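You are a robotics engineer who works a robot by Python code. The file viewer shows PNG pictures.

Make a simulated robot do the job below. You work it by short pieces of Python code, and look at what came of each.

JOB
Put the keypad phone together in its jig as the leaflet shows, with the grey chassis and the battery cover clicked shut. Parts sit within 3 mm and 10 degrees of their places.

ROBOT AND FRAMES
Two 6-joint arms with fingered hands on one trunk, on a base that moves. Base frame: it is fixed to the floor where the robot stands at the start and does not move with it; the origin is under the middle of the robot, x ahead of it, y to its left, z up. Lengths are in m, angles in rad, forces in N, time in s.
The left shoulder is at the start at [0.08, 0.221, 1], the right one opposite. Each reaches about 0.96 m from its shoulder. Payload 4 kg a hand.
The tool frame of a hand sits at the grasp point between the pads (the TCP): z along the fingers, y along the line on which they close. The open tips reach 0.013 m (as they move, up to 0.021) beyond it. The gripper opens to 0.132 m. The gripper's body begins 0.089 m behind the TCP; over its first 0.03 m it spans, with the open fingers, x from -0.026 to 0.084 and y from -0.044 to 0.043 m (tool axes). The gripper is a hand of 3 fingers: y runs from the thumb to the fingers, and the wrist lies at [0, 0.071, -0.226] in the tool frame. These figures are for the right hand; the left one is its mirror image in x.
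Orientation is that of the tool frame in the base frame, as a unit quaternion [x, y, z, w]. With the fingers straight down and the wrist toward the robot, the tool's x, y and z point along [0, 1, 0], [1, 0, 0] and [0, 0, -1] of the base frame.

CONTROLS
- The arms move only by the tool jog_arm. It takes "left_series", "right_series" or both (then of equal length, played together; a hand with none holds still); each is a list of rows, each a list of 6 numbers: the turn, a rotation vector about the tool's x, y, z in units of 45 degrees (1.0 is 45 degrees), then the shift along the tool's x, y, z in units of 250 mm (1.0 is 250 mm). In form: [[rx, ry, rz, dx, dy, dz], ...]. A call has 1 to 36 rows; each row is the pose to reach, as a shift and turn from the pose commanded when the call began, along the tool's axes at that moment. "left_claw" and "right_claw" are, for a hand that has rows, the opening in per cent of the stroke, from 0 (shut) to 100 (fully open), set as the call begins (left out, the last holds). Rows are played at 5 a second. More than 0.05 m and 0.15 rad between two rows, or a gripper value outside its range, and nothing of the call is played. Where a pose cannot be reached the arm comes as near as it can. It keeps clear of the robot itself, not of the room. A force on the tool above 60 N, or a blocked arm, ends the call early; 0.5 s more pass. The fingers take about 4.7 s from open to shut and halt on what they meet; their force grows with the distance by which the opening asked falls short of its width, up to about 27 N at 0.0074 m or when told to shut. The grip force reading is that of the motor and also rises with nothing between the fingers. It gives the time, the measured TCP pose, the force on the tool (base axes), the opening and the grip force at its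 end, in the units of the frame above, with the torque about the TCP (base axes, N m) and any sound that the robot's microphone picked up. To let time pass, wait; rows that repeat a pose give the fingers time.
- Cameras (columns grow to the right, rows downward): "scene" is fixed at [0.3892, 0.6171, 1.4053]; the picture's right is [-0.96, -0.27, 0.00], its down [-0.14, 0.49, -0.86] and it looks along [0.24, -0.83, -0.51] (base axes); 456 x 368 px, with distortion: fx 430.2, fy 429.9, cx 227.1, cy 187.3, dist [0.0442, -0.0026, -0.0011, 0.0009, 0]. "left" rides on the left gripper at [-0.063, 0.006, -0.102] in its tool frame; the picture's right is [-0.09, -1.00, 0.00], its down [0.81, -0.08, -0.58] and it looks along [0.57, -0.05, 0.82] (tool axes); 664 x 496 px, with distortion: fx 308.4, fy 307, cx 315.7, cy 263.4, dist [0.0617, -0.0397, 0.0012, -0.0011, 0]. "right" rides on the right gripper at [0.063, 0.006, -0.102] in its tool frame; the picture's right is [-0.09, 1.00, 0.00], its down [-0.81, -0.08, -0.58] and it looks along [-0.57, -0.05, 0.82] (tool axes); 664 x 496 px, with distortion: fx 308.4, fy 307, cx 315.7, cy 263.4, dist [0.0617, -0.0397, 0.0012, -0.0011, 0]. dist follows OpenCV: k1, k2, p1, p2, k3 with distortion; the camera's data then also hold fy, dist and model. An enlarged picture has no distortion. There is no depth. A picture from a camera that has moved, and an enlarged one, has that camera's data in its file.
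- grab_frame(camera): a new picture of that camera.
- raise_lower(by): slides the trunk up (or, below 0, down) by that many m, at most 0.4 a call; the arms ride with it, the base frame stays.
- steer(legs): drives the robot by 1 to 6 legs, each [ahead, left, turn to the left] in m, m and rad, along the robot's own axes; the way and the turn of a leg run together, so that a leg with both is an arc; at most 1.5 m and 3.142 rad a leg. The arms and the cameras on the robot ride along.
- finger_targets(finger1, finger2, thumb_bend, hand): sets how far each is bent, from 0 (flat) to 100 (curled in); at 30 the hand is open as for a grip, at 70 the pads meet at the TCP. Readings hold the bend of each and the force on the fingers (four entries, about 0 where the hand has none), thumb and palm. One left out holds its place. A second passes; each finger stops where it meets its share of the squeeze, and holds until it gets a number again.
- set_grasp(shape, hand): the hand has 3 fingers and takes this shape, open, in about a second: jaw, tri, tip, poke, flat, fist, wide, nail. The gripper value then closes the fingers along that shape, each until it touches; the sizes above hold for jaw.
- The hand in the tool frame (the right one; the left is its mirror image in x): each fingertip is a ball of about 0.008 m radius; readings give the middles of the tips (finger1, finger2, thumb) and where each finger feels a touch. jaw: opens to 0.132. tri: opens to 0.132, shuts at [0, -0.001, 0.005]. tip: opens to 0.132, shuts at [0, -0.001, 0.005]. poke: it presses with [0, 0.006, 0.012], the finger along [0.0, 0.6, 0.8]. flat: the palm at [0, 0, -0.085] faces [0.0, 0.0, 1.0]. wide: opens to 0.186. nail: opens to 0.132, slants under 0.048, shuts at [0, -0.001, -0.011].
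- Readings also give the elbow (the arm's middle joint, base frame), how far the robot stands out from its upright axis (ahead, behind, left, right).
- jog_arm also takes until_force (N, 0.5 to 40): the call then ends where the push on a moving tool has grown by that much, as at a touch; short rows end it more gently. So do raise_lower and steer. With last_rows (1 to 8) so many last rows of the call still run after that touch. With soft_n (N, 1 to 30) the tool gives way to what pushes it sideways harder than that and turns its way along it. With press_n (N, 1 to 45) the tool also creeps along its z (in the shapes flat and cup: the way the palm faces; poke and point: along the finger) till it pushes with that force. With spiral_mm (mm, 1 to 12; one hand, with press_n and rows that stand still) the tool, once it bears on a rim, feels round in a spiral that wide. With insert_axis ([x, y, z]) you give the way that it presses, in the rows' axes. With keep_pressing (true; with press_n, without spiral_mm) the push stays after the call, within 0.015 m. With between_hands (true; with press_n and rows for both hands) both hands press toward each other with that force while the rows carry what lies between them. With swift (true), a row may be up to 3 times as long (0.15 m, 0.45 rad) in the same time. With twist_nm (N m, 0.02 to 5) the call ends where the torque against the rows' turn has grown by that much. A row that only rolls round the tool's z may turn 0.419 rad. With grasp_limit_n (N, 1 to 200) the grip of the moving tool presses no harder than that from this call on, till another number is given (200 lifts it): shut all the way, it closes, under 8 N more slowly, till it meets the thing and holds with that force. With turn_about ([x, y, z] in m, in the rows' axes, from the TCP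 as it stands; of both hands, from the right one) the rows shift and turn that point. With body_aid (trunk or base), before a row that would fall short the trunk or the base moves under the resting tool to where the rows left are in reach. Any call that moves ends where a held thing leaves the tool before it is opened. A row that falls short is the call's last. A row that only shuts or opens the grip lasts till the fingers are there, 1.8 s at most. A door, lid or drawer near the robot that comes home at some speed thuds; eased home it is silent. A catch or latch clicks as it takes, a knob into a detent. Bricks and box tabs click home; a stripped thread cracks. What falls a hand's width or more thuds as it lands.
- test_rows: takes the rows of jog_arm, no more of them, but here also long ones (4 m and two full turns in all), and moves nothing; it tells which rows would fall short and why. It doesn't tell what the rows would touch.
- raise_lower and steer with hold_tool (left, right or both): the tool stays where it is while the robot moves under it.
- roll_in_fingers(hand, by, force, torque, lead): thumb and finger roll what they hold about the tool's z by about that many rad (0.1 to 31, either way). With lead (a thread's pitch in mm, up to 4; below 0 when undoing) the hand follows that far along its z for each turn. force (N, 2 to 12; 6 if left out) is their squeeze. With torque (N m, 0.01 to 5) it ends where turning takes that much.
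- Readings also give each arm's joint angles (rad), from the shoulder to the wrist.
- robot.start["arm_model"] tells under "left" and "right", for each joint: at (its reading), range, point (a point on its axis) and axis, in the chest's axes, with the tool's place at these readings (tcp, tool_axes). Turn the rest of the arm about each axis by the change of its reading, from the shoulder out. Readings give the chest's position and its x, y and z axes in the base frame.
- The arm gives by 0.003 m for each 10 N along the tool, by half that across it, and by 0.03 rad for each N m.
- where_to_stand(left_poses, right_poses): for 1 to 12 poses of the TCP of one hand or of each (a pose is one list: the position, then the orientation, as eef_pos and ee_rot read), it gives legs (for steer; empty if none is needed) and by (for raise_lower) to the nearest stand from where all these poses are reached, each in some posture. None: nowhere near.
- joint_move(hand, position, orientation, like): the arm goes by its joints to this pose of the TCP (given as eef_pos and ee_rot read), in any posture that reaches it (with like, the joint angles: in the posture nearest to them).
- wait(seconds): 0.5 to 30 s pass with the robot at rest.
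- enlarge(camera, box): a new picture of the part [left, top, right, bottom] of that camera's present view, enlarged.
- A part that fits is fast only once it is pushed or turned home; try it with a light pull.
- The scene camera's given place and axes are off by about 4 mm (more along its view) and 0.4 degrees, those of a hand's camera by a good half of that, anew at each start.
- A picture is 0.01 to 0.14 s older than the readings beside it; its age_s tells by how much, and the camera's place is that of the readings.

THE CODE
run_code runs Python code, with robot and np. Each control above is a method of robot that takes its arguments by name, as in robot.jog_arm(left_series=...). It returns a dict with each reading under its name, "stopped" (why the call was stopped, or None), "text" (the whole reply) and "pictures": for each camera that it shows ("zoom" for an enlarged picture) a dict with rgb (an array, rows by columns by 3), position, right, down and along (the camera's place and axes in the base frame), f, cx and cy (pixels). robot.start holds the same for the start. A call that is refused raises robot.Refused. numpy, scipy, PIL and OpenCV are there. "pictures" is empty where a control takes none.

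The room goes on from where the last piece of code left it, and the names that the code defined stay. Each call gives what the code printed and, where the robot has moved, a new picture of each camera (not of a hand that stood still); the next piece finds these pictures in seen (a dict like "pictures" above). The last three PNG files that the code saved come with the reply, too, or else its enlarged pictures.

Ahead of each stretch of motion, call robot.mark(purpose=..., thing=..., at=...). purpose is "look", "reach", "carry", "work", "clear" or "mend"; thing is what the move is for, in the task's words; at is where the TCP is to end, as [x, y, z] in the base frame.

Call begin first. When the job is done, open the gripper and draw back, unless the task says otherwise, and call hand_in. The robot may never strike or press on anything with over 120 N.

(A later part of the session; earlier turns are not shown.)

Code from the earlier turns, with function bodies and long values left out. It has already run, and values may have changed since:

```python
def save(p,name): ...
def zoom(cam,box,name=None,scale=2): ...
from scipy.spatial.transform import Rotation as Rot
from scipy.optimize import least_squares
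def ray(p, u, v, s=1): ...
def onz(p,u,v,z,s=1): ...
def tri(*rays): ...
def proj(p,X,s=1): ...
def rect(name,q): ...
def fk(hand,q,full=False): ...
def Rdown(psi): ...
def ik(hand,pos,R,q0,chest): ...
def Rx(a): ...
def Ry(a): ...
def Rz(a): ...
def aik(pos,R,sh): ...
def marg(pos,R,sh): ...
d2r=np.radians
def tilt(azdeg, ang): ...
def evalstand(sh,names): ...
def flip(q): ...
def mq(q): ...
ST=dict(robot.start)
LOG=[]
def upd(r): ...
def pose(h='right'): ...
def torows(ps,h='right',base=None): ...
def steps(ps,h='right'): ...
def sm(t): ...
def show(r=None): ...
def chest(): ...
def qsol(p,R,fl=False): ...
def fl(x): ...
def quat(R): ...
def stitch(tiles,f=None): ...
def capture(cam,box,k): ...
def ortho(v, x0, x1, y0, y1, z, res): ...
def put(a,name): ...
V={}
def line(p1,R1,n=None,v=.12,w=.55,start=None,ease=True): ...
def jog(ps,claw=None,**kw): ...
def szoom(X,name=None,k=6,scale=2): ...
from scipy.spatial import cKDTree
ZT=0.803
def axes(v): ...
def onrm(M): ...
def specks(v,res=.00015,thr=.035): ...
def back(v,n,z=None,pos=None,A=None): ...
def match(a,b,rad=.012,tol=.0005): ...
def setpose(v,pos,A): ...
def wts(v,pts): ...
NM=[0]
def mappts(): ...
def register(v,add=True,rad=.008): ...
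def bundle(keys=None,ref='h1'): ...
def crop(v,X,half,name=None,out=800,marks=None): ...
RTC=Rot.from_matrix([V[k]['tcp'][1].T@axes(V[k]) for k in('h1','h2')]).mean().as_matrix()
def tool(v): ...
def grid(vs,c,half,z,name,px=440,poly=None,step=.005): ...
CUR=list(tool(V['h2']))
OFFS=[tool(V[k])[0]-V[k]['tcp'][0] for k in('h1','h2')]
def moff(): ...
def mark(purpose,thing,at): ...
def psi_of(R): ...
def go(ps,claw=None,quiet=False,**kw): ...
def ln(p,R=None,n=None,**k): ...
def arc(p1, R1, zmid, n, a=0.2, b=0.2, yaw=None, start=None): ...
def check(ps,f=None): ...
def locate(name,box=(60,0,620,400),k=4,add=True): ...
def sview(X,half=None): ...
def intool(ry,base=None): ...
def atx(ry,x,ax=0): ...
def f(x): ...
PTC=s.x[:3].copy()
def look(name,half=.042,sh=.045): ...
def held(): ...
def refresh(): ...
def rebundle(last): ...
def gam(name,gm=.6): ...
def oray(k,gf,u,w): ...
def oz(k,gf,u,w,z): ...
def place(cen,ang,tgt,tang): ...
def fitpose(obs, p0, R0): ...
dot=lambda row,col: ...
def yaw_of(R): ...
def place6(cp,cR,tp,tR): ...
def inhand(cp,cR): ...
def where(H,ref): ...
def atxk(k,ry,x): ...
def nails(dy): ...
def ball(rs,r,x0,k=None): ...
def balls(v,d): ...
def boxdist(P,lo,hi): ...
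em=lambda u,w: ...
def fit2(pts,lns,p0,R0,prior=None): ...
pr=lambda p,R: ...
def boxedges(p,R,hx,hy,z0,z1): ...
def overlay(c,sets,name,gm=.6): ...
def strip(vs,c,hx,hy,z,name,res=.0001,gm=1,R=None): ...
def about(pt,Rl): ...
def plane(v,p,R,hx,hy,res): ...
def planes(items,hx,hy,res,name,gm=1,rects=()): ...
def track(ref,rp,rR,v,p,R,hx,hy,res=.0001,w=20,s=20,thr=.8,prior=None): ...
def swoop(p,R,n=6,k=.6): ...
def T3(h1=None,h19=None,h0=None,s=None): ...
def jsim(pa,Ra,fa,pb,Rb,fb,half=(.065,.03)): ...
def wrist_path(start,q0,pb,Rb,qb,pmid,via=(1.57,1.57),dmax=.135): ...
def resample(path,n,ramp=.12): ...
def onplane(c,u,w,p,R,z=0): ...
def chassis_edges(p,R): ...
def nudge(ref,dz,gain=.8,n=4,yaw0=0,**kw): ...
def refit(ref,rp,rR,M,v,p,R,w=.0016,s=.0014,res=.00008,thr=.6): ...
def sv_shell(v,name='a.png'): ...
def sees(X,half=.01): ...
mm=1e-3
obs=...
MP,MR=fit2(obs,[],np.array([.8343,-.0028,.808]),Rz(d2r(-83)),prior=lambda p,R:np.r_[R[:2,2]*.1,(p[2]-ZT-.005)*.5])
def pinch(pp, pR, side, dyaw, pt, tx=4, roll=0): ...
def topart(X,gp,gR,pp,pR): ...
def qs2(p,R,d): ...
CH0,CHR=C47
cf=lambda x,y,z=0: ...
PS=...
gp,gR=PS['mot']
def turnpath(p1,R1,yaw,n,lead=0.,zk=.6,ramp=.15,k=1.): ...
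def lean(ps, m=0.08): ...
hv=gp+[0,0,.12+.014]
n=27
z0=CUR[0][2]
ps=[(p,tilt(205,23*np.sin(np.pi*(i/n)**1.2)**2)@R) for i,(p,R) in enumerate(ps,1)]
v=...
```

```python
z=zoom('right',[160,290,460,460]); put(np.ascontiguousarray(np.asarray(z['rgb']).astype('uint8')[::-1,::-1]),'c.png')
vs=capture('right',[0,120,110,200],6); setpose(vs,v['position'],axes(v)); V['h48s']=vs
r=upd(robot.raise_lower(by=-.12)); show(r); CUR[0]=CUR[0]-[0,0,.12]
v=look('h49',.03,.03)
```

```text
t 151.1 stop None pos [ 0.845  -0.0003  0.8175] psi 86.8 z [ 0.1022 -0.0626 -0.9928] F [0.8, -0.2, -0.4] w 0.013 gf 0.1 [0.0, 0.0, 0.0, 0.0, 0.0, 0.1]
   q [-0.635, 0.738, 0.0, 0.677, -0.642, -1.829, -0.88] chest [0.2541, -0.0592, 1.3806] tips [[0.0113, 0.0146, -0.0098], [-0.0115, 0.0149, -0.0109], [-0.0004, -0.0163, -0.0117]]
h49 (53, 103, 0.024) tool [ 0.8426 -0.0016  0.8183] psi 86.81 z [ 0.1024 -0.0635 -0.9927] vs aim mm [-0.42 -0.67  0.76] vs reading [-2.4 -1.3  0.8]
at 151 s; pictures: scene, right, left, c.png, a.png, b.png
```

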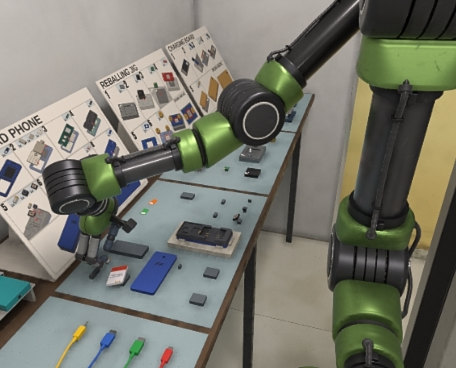

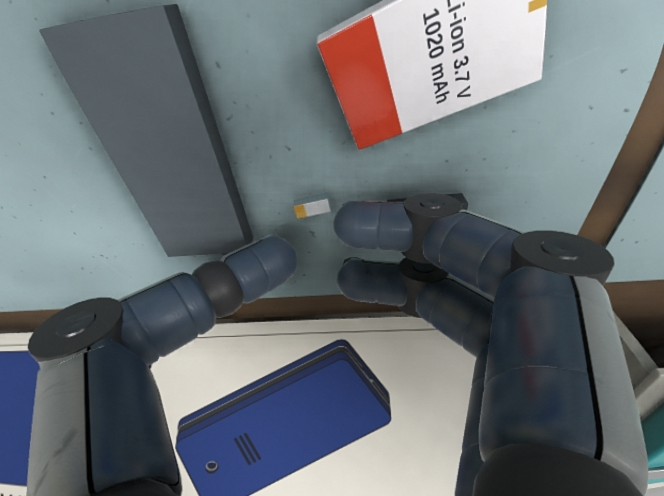

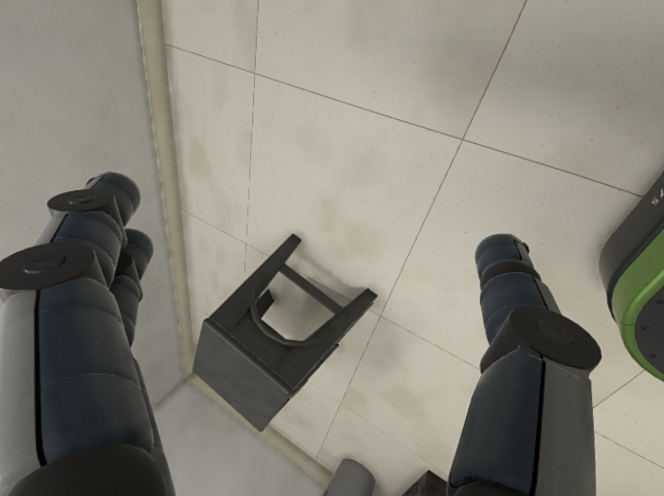

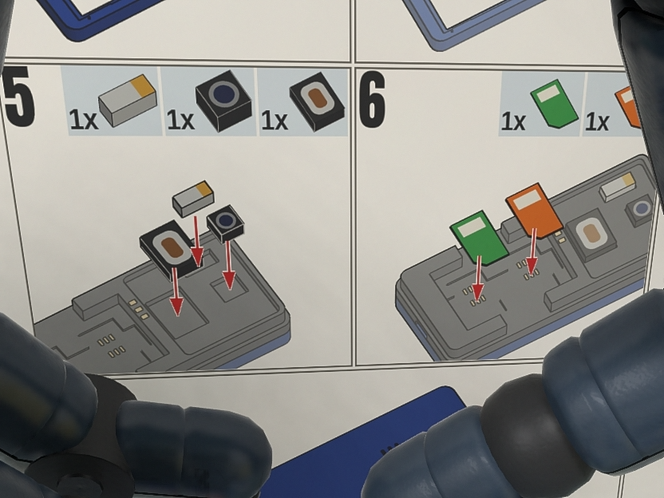

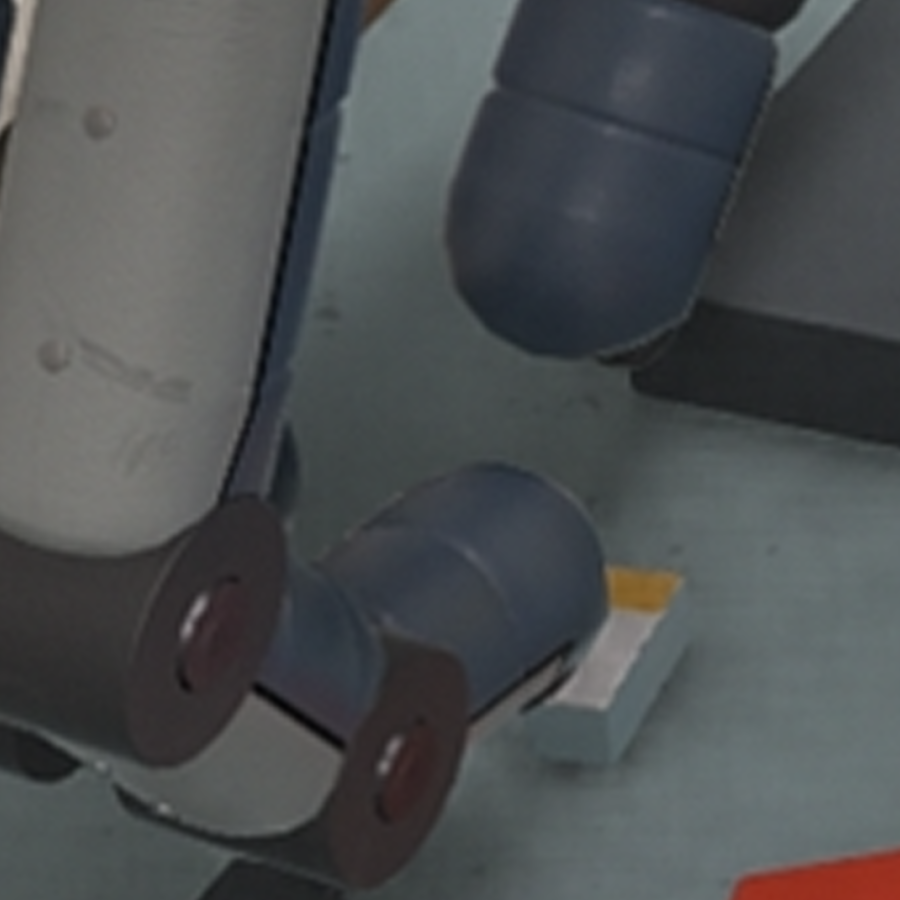

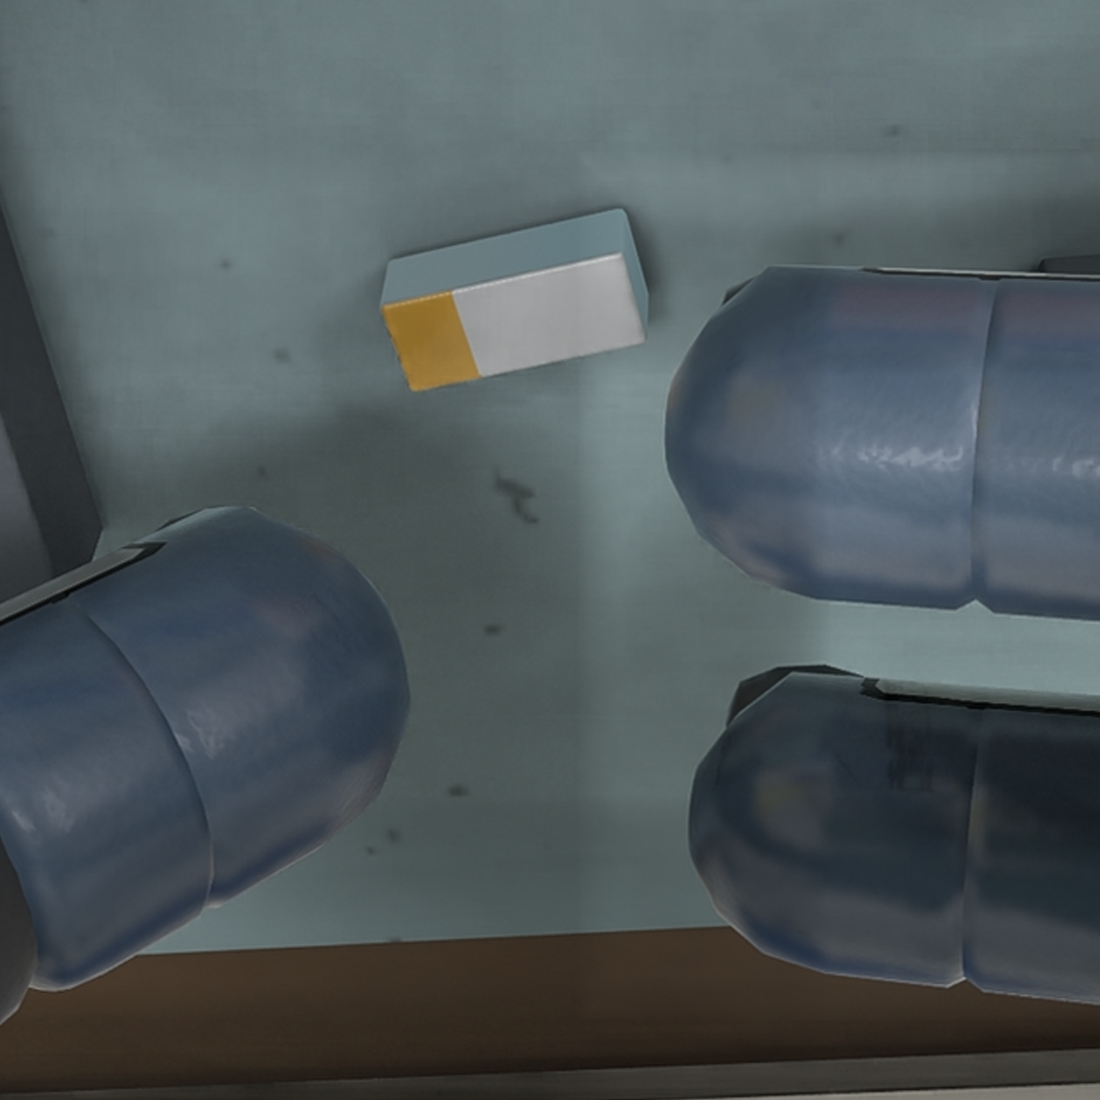

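```python
c=v['ch']
obs2=obs+[((7*mm,-3*mm,0),ray(c,381,305)),((7*mm,3*mm,0),ray(c,413,392)),((-7*mm,3*mm,0),ray(c,646,341)),((-7*mm,-3*mm,0),ray(c,621,253)),((-7*mm,-3*mm,-5*mm),ray(c,624,208)),((7*mm,-3*mm,-5*mm),ray(c,389,260))]
MP,MR=fit2(obs2,[],MP,MR,prior=lambda p,R:np.r_[R[:2,2]*.1,(p[2]-ZT-.005)*.5])
gp,gR=pinch(MP,MR,180,-10,(5.8,-2,-4.8),4,-6)
def handin(pp,pR,dy=None,T=None):
    T=T or CUR; t=np.array(ST['right_fingertips'])*1e3; c,n=nails(dy or t[0,1]-t[2,1])
    f=lambda X:topart(X,T[0],T[1],pp,pR).tolist()
    print('balls',f(c),'f1',f([n[0]-[4.8,0,0],n[0]+[4.8,0,0]]),'f2',f([n[1]+[4.8,0,0],n[1]-[4.8,0,0]]),'th',f([n[2]+[4.8,0,0],n[2]-[4.8,0,0]]))
handin(MP,MR,T=(gp,gR))
ps=swoop(gp,gR,6)
if check(ps):
    go(ps); v=look('h50',.025,.025); handin(MP,MR); handin(MP,MR,22.8)
```

```text
pose [ 0.8344 -0.0029  0.8081] yaw -82.62 normal [-0.     -0.0001  1.    ] res [0.06 0.02 0.17 0.23 0.09 0.06 0.25 0.18 0.14 0.18 0.17 0.17 0.12] [-0.   -0.01  0.04] sd [0.02 0.02 0.03 0.03 0.03 0.13]
balls [[-18.2, -3.6, 4.4], [-14.8, 20.0, 7.6], [13.8, 2.5, 8.9]] f1 [[-11.4, 0.8, -2.1], [-13.1, -8.6, -3.1]] f2 [[-9.7, 15.0, 0.1], [-8.1, 24.4, 1.0]] th [[11.8, -0.9, -1.7], [13.5, 8.5, -0.7]]
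step 0.004 0.003 margins [0.17, 0.18, 0.19, 0.2, 0.21, 0.22, 0.22] [-0.6356  0.7462  0.      0.6149 -0.6311 -1.7866 -0.851 ]
every row is in reach
t 153.4 stop None pos [ 0.8426 -0.0007  0.8022] psi 87.4 z [ 0.0987 -0.054  -0.9936] F [-0.8, -0.3, -0.1] w 0.013 gf 0.0 [0.0, 0.0, 0.1, 0.1, 0.0, 0.0]
   q [-0.635, 0.749, 0.0, 0.616, -0.63, -1.78, -0.857] chest [0.2541, -0.059, 1.3805] tips [[0.0113, 0.0146, -0.0098], [-0.0115, 0.0149, -0.0109], [-0.0004, -0.0163, -0.0117]]
h50 (37, 83, 0.157) tool [ 0.8406 -0.0012  0.8032] psi 87.70 z [ 0.1062 -0.0429 -0.9934] vs aim mm [-0.13  0.24 -0.62] vs reading [-2.  -0.5  1. ]
balls [[-18.2, -3.9, 3.9], [-15.1, 19.6, 7.2], [13.7, 2.5, 8.1]] f1 [[-11.6, 0.6, -2.7], [-13.2, -8.8, -3.7]] f2 [[-10.0, 14.8, -0.4], [-8.5, 24.2, 0.6]] th [[11.6, -0.9, -2.5], [13.2, 8.6, -1.5]]
balls [[-14.2, -4.6, 4.2], [-11.4, 19.0, 7.6], [9.6, 3.2, 8.1]] f1 [[-7.3, -0.2, -2.2], [-8.9, -9.6, -3.2]] f2 [[-6.1, 14.0, 0.1], [-4.5, 23.5, 1.2]] th [[7.1, -0.1, -2.4], [8.7, 9.3, -1.4]]
at 153 s; pictures: scene, right, a.png, b.png
```

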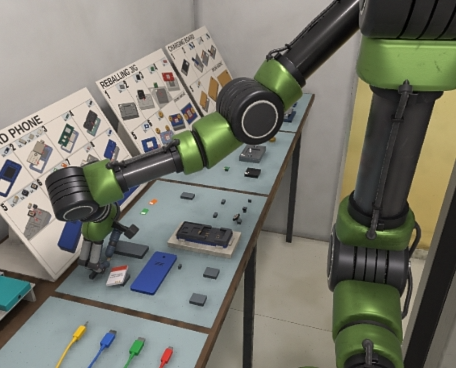

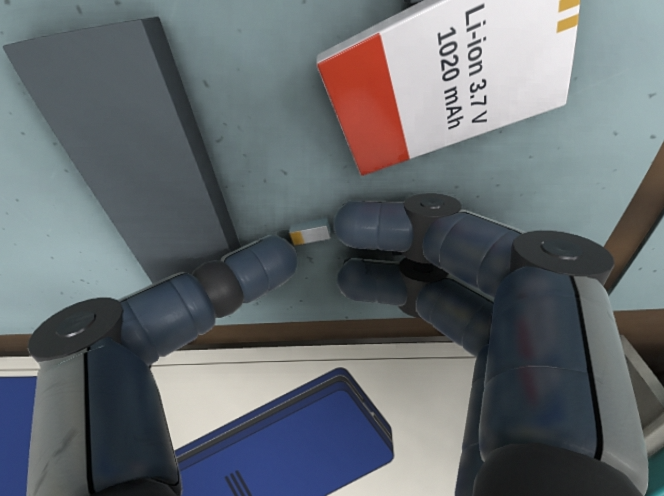

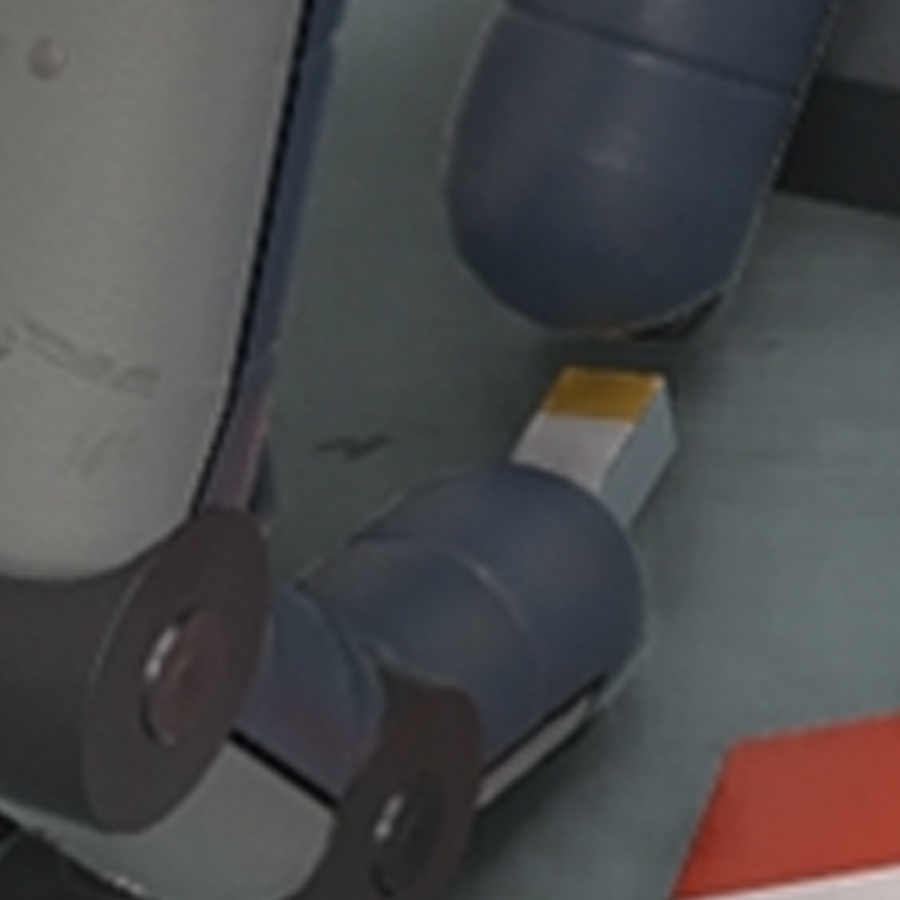

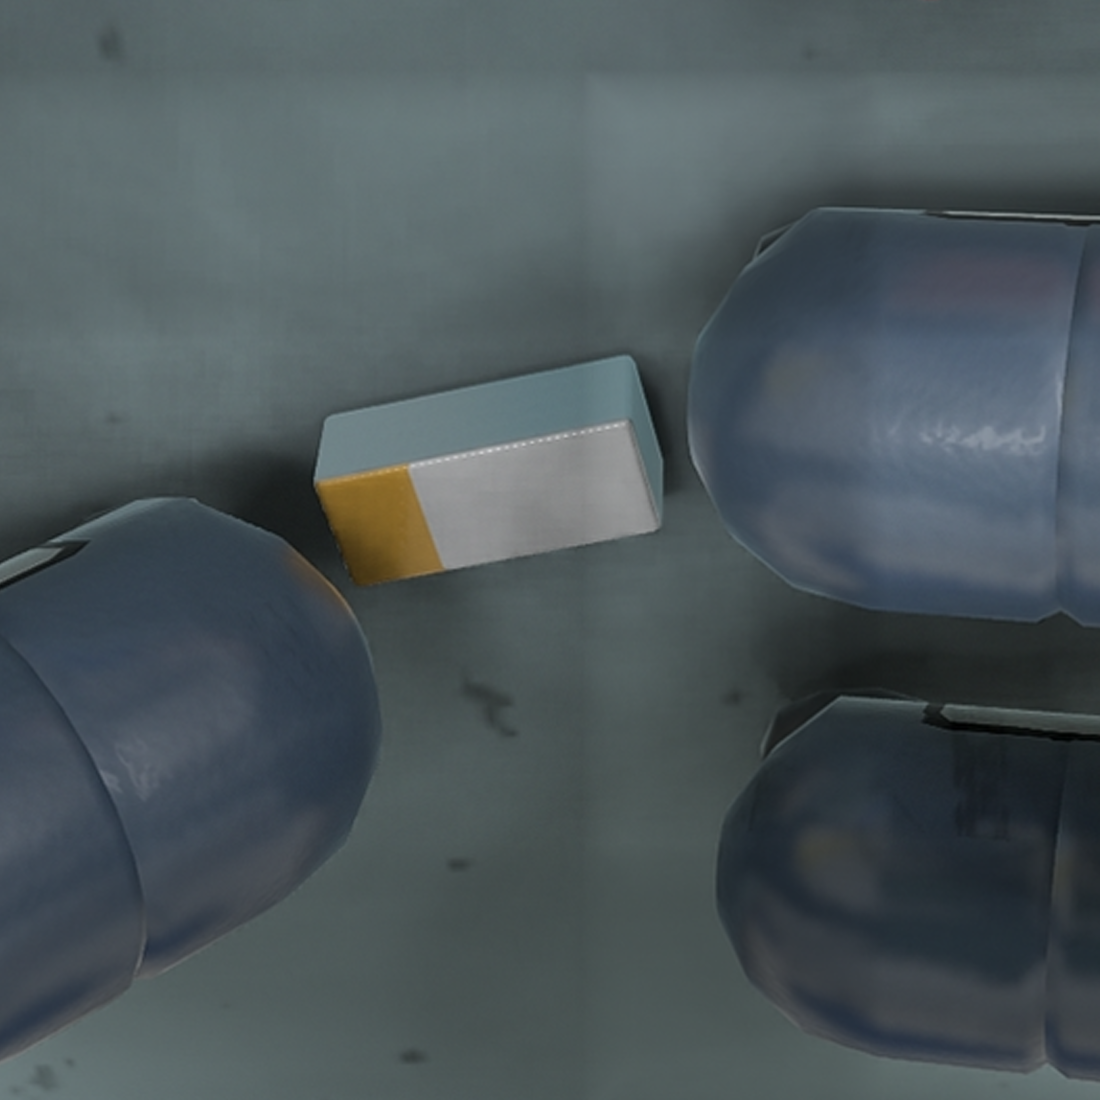

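```python
overlay(v['ch'],[boxedges(MP,MR,.007,.003,-.005,0)],'b.png')
```

```text
at 153 s; pictures: b.png
```

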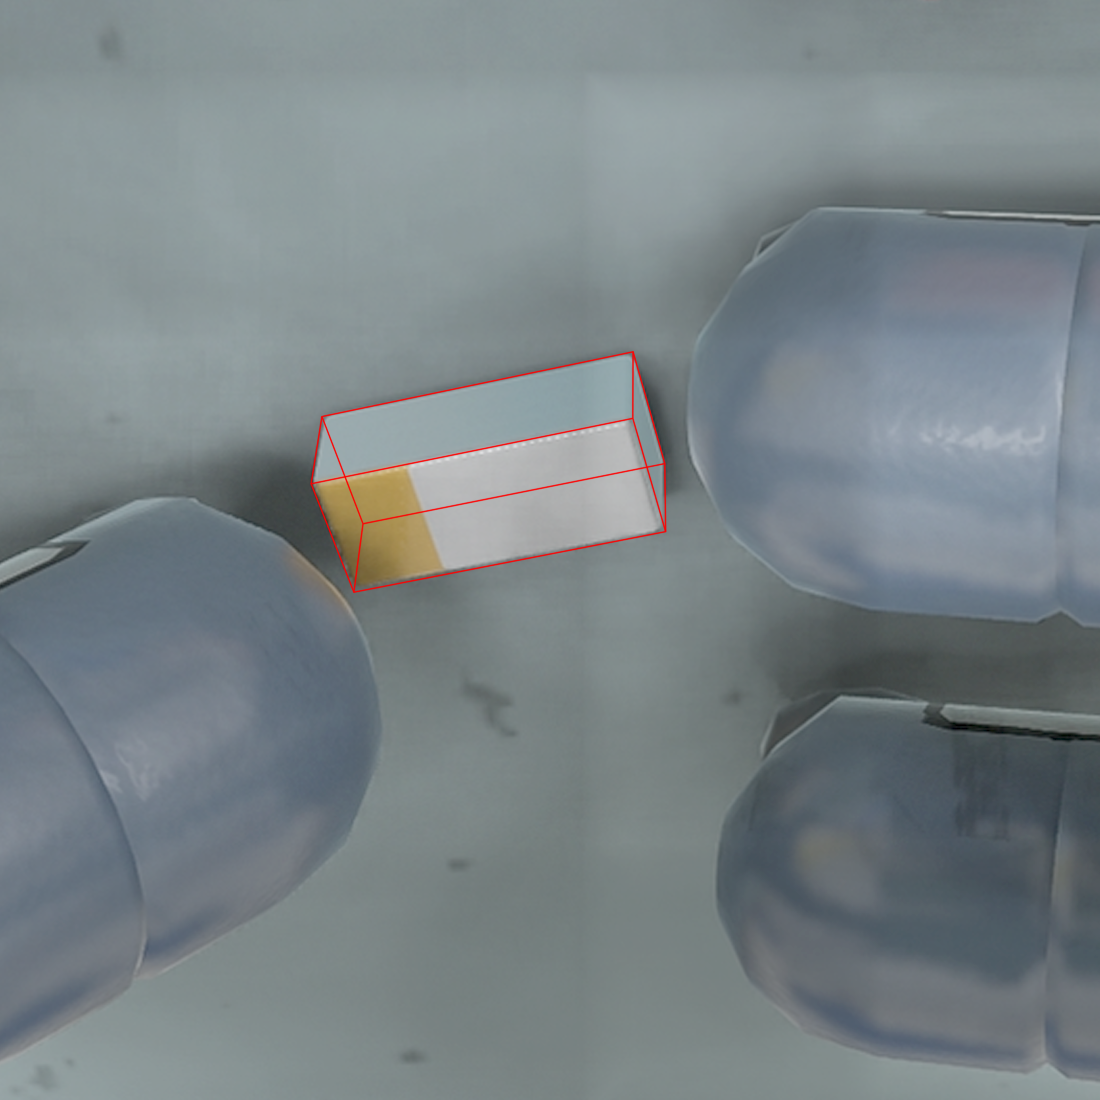

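```python
def register(v,add=True,rad=.008):
    M,c=mappts(); a=back(v,v['sp'])[:,:2]
    i,j,d,aa=match(a,M,rad=rad); T=cKDTree(M)
    for it in range(5):
        p0,A0=v['position'].copy(),onrm(axes(v)); w=wts(v,back(v,v['sp'][i]))
        f=lambda x:((back(v,v['sp'][i],pos=p0+x[:3],A=Rot.from_rotvec(x[3:]).as_matrix()@A0)[:,:2]-M[j])*w[:,None]).ravel()
        g=(lambda x:np.r_[f(x),x[3:]/.001]) if it==0 else f
        s=least_squares(g,np.zeros(6),x_scale=1e-3,loss='soft_l1'); s=least_squares(f,s.x,loss='cauchy',x_scale=1e-3)
        setpose(v,p0+s.x[:3],Rot.from_rotvec(s.x[3:]).as_matrix()@A0)
        d,jj=T.query(back(v,v['sp'])[:,:2]); i=np.nonzero(d<.0004)[0]; j=jj[i]
    if add:
        ids=np.full(len(a),-1); ids[i]=j; n=(ids<0).sum(); ids[ids<0]=NM[0]+np.arange(n); NM[0]+=n; v['id']=ids
    return len(i),len(a),round(float(np.median(d[i]))*1e3,3)
v=V.pop('h50'); v.pop('id'); p,R=v['tcp']; setpose(v,p+OFFS[-2]+R@PTC,R@RTC); print(register(v,rad=.003)); V['h50']=v
p,R=tool(v); OFFS[-1]=p-v['tcp'][0]; CUR[:]=[p,R]; print(p,psi_of(R),R[:,2],(p-gp)*1e3); handin(MP,MR,22.8); print(inhand(MP,MR)[0]*1e3)
```

```text
(37, 83, 0.162)
[ 0.8406 -0.0012  0.8032] 87.71278973816057 [ 0.106  -0.0426 -0.9935] [-0.1281  0.2378 -0.6218]
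balls [[-14.2, -4.6, 4.2], [-11.3, 19.0, 7.6], [9.6, 3.2, 8.1]] f1 [[-7.3, -0.2, -2.2], [-8.9, -9.6, -3.2]] f2 [[-6.1, 14.0, 0.1], [-4.5, 23.5, 1.2]] th [[7.1, -0.1, -2.4], [8.7, 9.3, -1.4]]
[ 5.5936 -2.1276 -5.4502]
at 153 s; pictures: none, as the robot has not moved
```

```python
V.pop('h50'); OFFS.pop()
r=robot.grab_frame(camera='right'); print(r['text'][:600]); 
v=look('h50',.025,.025); handin(MP,MR,22.8); print(inhand(MP,MR)[0]*1e3)
import os; os.remove('a.png'); os.remove('b.png')
```

```text
taken
h50 (36, 79, 0.031) tool [ 0.8404 -0.0012  0.8036] psi 87.34 z [ 0.0992 -0.0555 -0.9935] vs aim mm [-0.24 -0.01  0.37] vs reading [-2.2 -0.5  1.4]
balls [[-14.3, -4.7, 4.5], [-11.4, 18.9, 7.7], [9.4, 3.0, 8.6]] f1 [[-7.4, -0.4, -1.8], [-9.0, -9.8, -2.8]] f2 [[-6.1, 13.9, 0.4], [-4.5, 23.3, 1.4]] th [[7.0, -0.4, -1.9], [8.6, 9.0, -0.9]]
[ 5.4142 -2.1863 -4.991 ]
at 153 s; pictures: 1061_zoom.png, 1062_zoom.png, 1063_zoom.png
```

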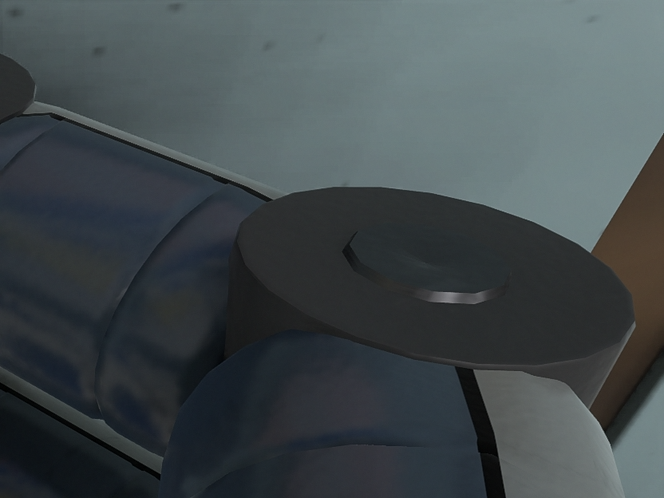

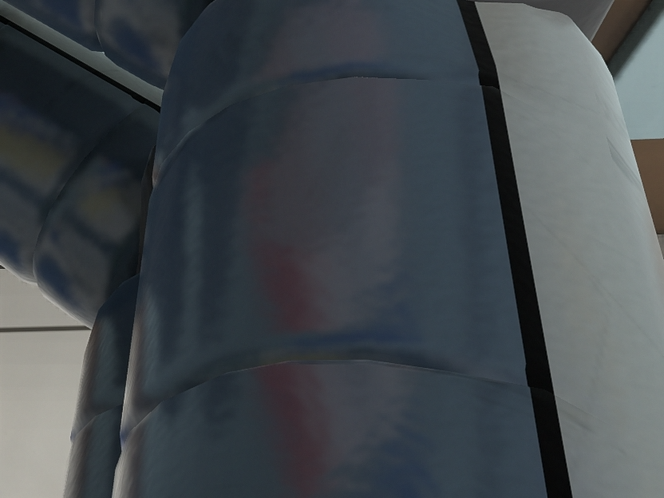

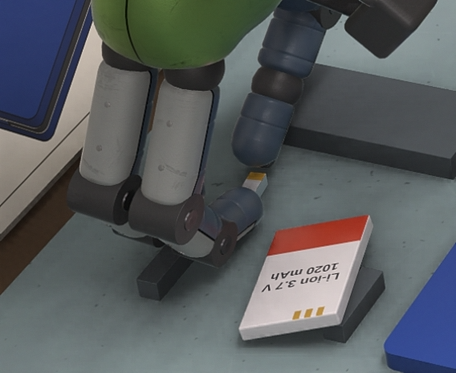

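```python
def locate(name,box=(60,0,620,400),k=4,add=True):
    for it in range(3):
        v=capture('right',list(box),k)
        p,R=pose(); p=p+moff(); setpose(v,p+R@PTC,R@RTC); specks(v); info=register(v,add=add,rad=.005)
        if info[2]<.07: break
    V[name]=v
    p,R=tool(v); print(name,info,'tool',p,'psi %.2f'%psi_of(R),'z',R[:,2],'vs aim mm',np.round((p-CUR[0])*1e3,2),'vs reading',np.round((p-v['tcp'][0])*1e3,1))
    v['aim']=(CUR[0].copy(),CUR[1].copy()); v['tips']=np.array(ST['right_fingertips']); OFFS.append(p-v['tcp'][0]); CUR[:]=[p,R]; return v
go([tuple(CUR)]*4,claw=0,grasp_limit_n=3)
v=look('h51',.025,.025)
```

```text
t 154.9 stop None pos [ 0.8429 -0.0012  0.8025] psi 87.4 z [ 0.0987 -0.054  -0.9936] F [-0.2, -1.1, 1.5] w 0.0023 gf 2.9 [3.1, 0.0, 0.0, 0.0, 4.6, 0.0]
   q [-0.635, 0.749, 0.0, 0.62, -0.632, -1.782, -0.859] chest [0.2539, -0.0592, 1.3805] tips [[0.0125, 0.0109, -0.0099], [-0.0118, 0.0068, -0.0117], [-0.0005, -0.0108, -0.0114]]
   >> right_mean force: [0.12, -0.48, 1.25]
   >> right_touch: [[0.007, 0.0056, -0.0031], -, [0.0042, -0.0072, -0.0024]]
h51 (46, 80, 0.037) tool [ 0.8402 -0.0015  0.8041] psi 87.33 z [ 0.0972 -0.0565 -0.9937] vs aim mm [-0.19 -0.27  0.54] vs reading [-2.7 -0.3  1.6]
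at 155 s; pictures: scene, right, a.png, b.png
```

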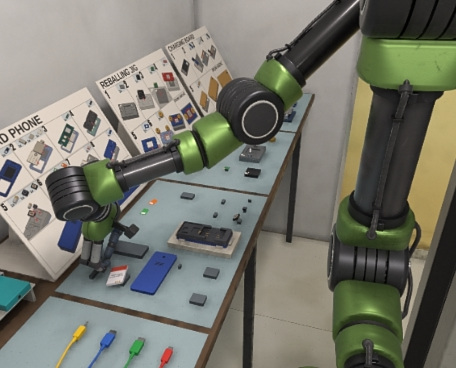

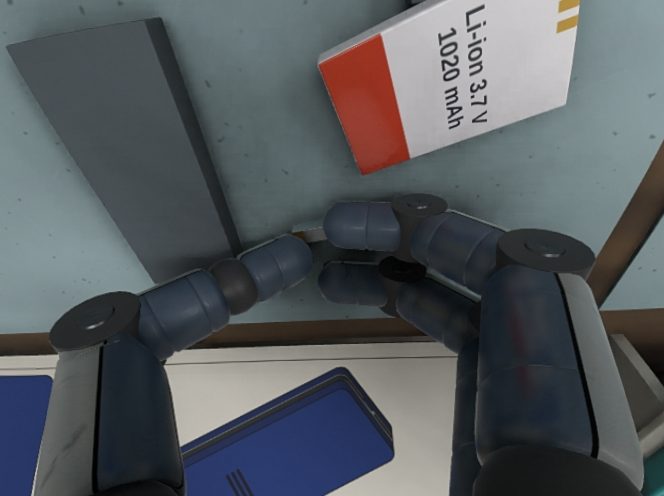

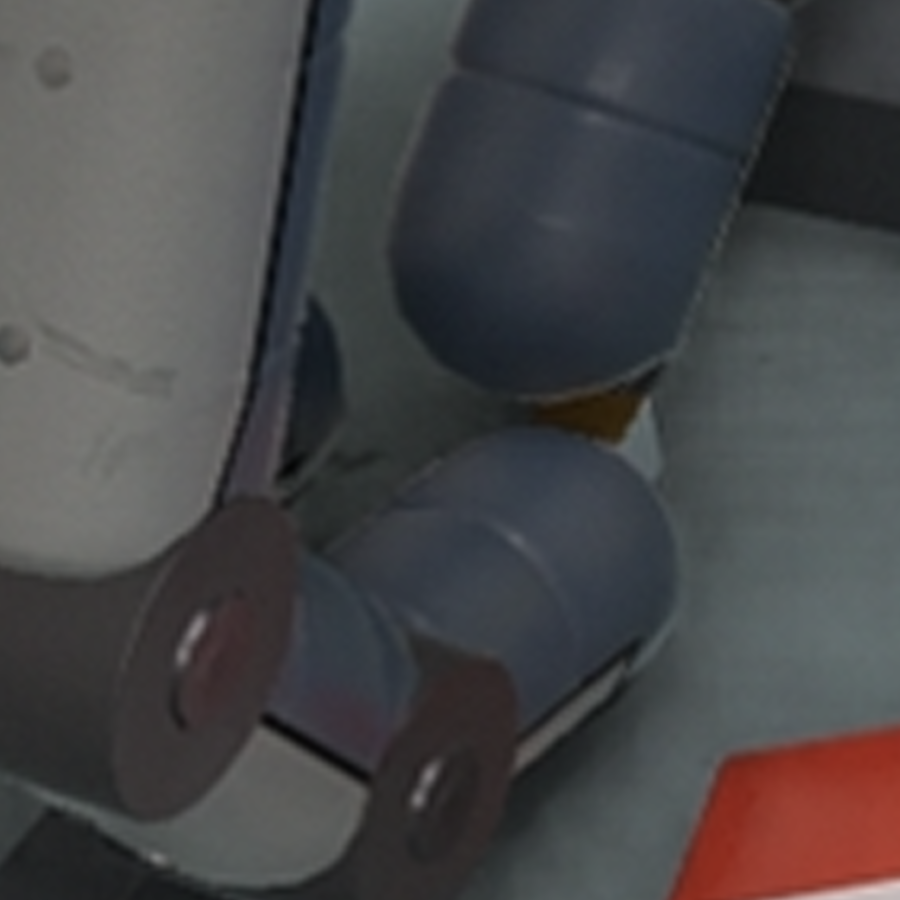

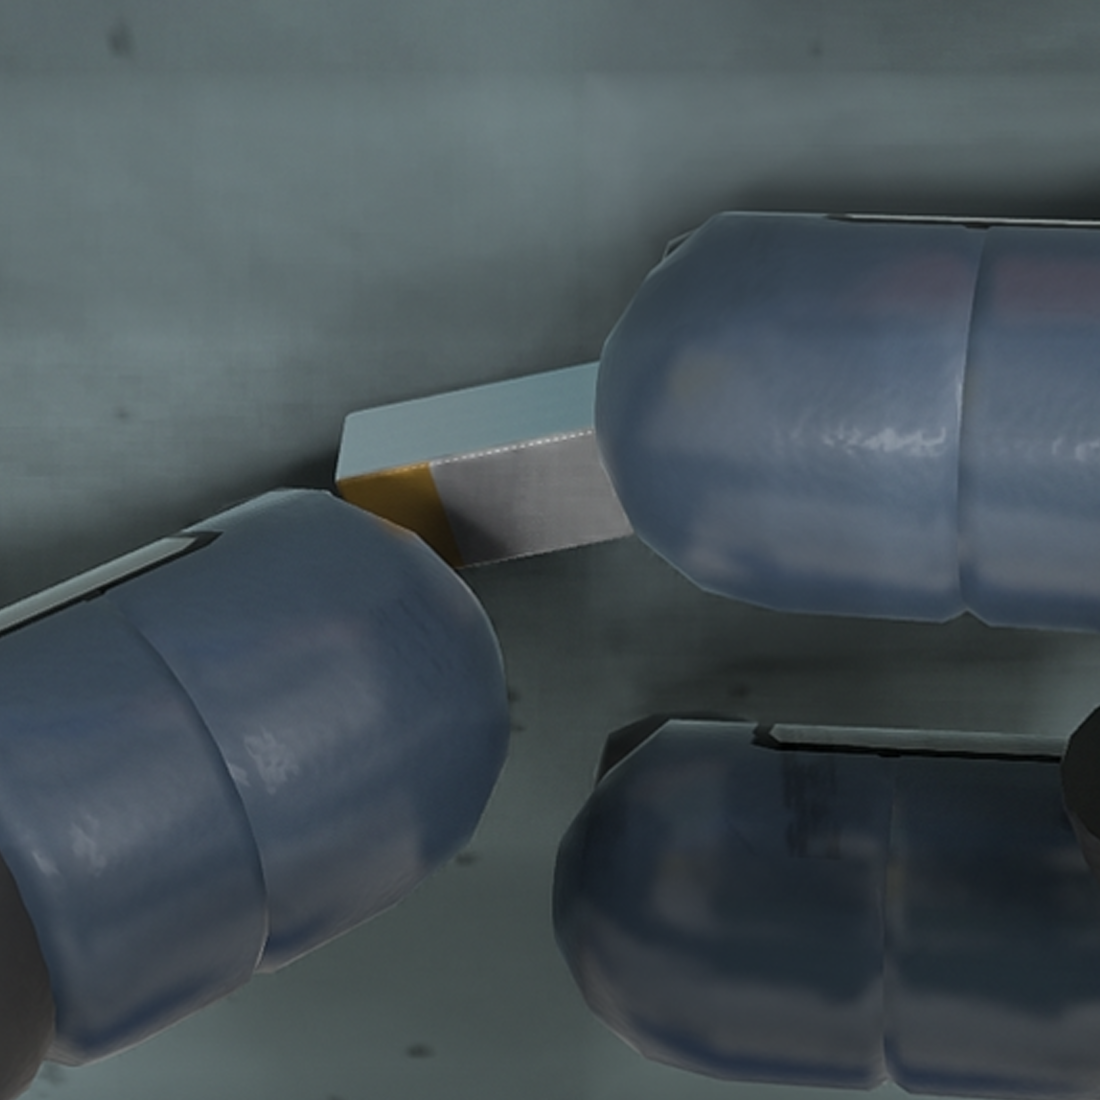

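```python
c=v['ch']; X_=(1,0,0)
flat=lambda z:(lambda p,R:np.r_[R[:2,2]*.1,(p[2]-z)*.5])
mp,mR=fit2([((7*mm,-3*mm,0),ray(c,335,480)),((7*mm,-3*mm,-5*mm),ray(c,344,415))],[((0,-3*mm,0),X_,ray(c,590,431)),((0,-3*mm,-5*mm),X_,ray(c,598,361)),((0,3*mm,0),X_,ray(c,630,534)),((0,3*mm,0),X_,ray(c,465,567))],MP,MR,prior=flat(MP[2]))
print(onplane(c,429,463,mp,mR)*1e3,onplane(c,462,567,mp,mR)*1e3)
H=inhand(mp,mR); print(H[0]*1e3)
tp,tR=place6(mp,mR,cf(41.88,16.1,10),CHR)
ps=arc(tp,tR,.855,20,a=.25,b=.15)
print(np.round([p for p,R in ps],3)[::2])
if check(ps):
    mark('carry','vibration motor',tp-[0,0,.01])
    r=go(ps)
    v=look('h52',.025,.025); where(H,cf(41.88,16.1))
```

```text
pose [ 0.8347 -0.0023  0.808 ] yaw -82.40 normal [0.0001 0.     1.    ] res [0.07 0.07] [-0.18 -0.02  0.16  0.13  0.01  0.   -0.03] sd [0.07 0.04 0.1  0.03 0.03 0.27]
[ 2.7628 -2.842   0.    ] [2.9795 2.8082 0.    ]
[ 5.0952 -1.3009 -4.3768]
[[ 0.84  -0.001  0.806]
 [ 0.84  -0.001  0.815]
 [ 0.834 -0.006  0.83 ]
 [ 0.816 -0.019  0.844]
 [ 0.792 -0.037  0.854]
 [ 0.764 -0.057  0.855]
 [ 0.738 -0.077  0.855]
 [ 0.715 -0.093  0.854]
 [ 0.702 -0.103  0.848]
 [ 0.699 -0.104  0.841]]
step 0.017 0.140 margins [0.21, 0.18, 0.13, 0.14, 0.22, 0.37, 0.52, 0.63, 0.58, 0.59, 0.59] [-0.5417 -0.1297  0.      1.9743 -0.4439 -1.2261 -2.3546]
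every row is in reach
t 159.5 stop None pos [ 0.7008 -0.1038  0.8381] psi 168.5 z [ 0.0756  0.0904 -0.993 ] F [-0.9, 0.2, 0.6] w 0.0019 gf 2.5 [3.0, 0.0, 0.0, 0.0, 3.1, 0.0]
   q [-0.539, -0.126, 0.0, 1.967, -0.443, -1.215, -2.347] chest [0.2523, -0.0591, 1.3809] tips [[0.0125, 0.0109, -0.0099], [-0.0118, 0.0068, -0.0117], [0.0004, -0.0104, -0.0117]]
   >> right_touch: [[0.0072, 0.0054, -0.0019], -, [0.0049, -0.0071, -0.0029]]
h52 (122, 146, 0.026) tool [ 0.6983 -0.1047  0.8391] psi 168.54 z [ 0.0793  0.0918 -0.9926] vs aim mm [-1.07 -0.2  -0.99] vs reading [-2.5 -0.9  1. ]
part off mm [-1.14 -0.23  8.98] yaw off 0.10 normal [-0.0087 -0.0044  1.    ]
at 159 s; pictures: scene, right, a.png, b.png
```

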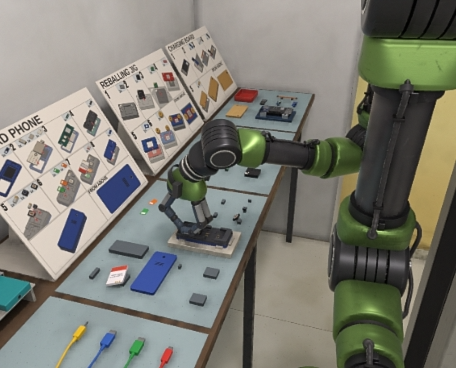

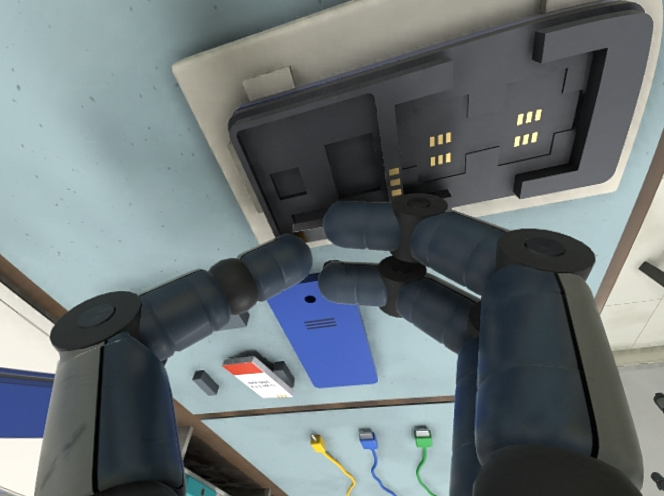

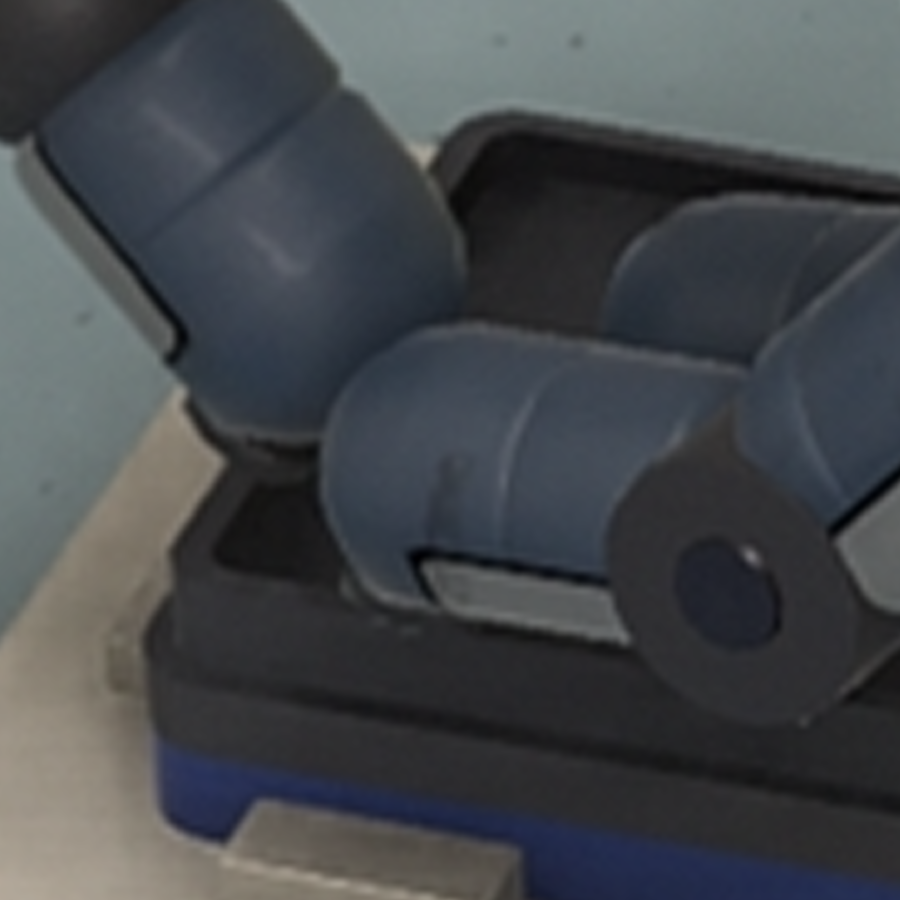

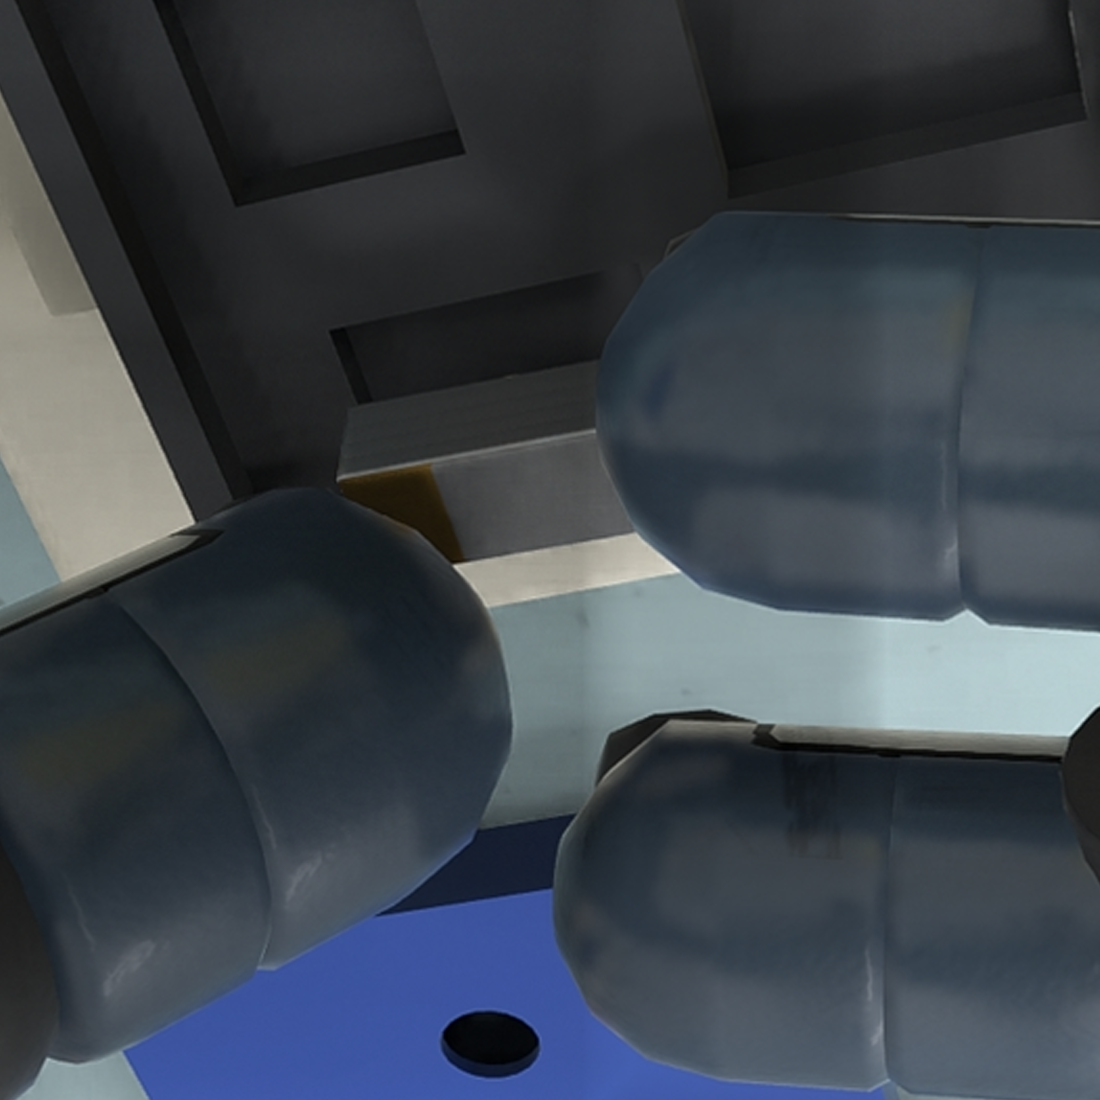

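```python
c=v['ch']
p_,R_=CUR[0]+CUR[1]@H[0],CUR[1]@H[1]
overlay(c,[boxedges(p_,R_,.007,.003,-.005,0),boxedges(cf(41.88,16.1,-3.4),CHR,.007425,.0034,-.0025,0),boxedges(cf(45.86,.1,-3.4),CHR,.0054,.0054,-.0025,0),boxedges(cf(21.84,.16,-3.4),CHR,.0079,.01035,-.0025,0)],'b.png',.5)
def onx(o,d,x,T=None):
    T=T or CUR; o=T[1].T@(o-T[0]); d=T[1].T@d; return (o+d*(x*mm-o[0])/d[0])*1e3
for x in (-19,-20,-21,-22): print(x,onx(*ray(v['cs'],728,592),x))
ck=crop(v,CUR[0]+CUR[1]@[.006,.025,-.012],.035,'a.png',1000); gam('a.png')
cs2=crop(v['sv'],CUR[0]+CUR[1]@[0,.025,-.012],.045,'c.png',1000); gam('c.png')
```

```text
-19 [-19.      28.1605 -16.0928]
-20 [-20.      28.7156 -16.8293]
-21 [-21.      29.2706 -17.5658]
-22 [-22.      29.8256 -18.3023]
at 159 s; pictures: b.png, a.png, c.png
```

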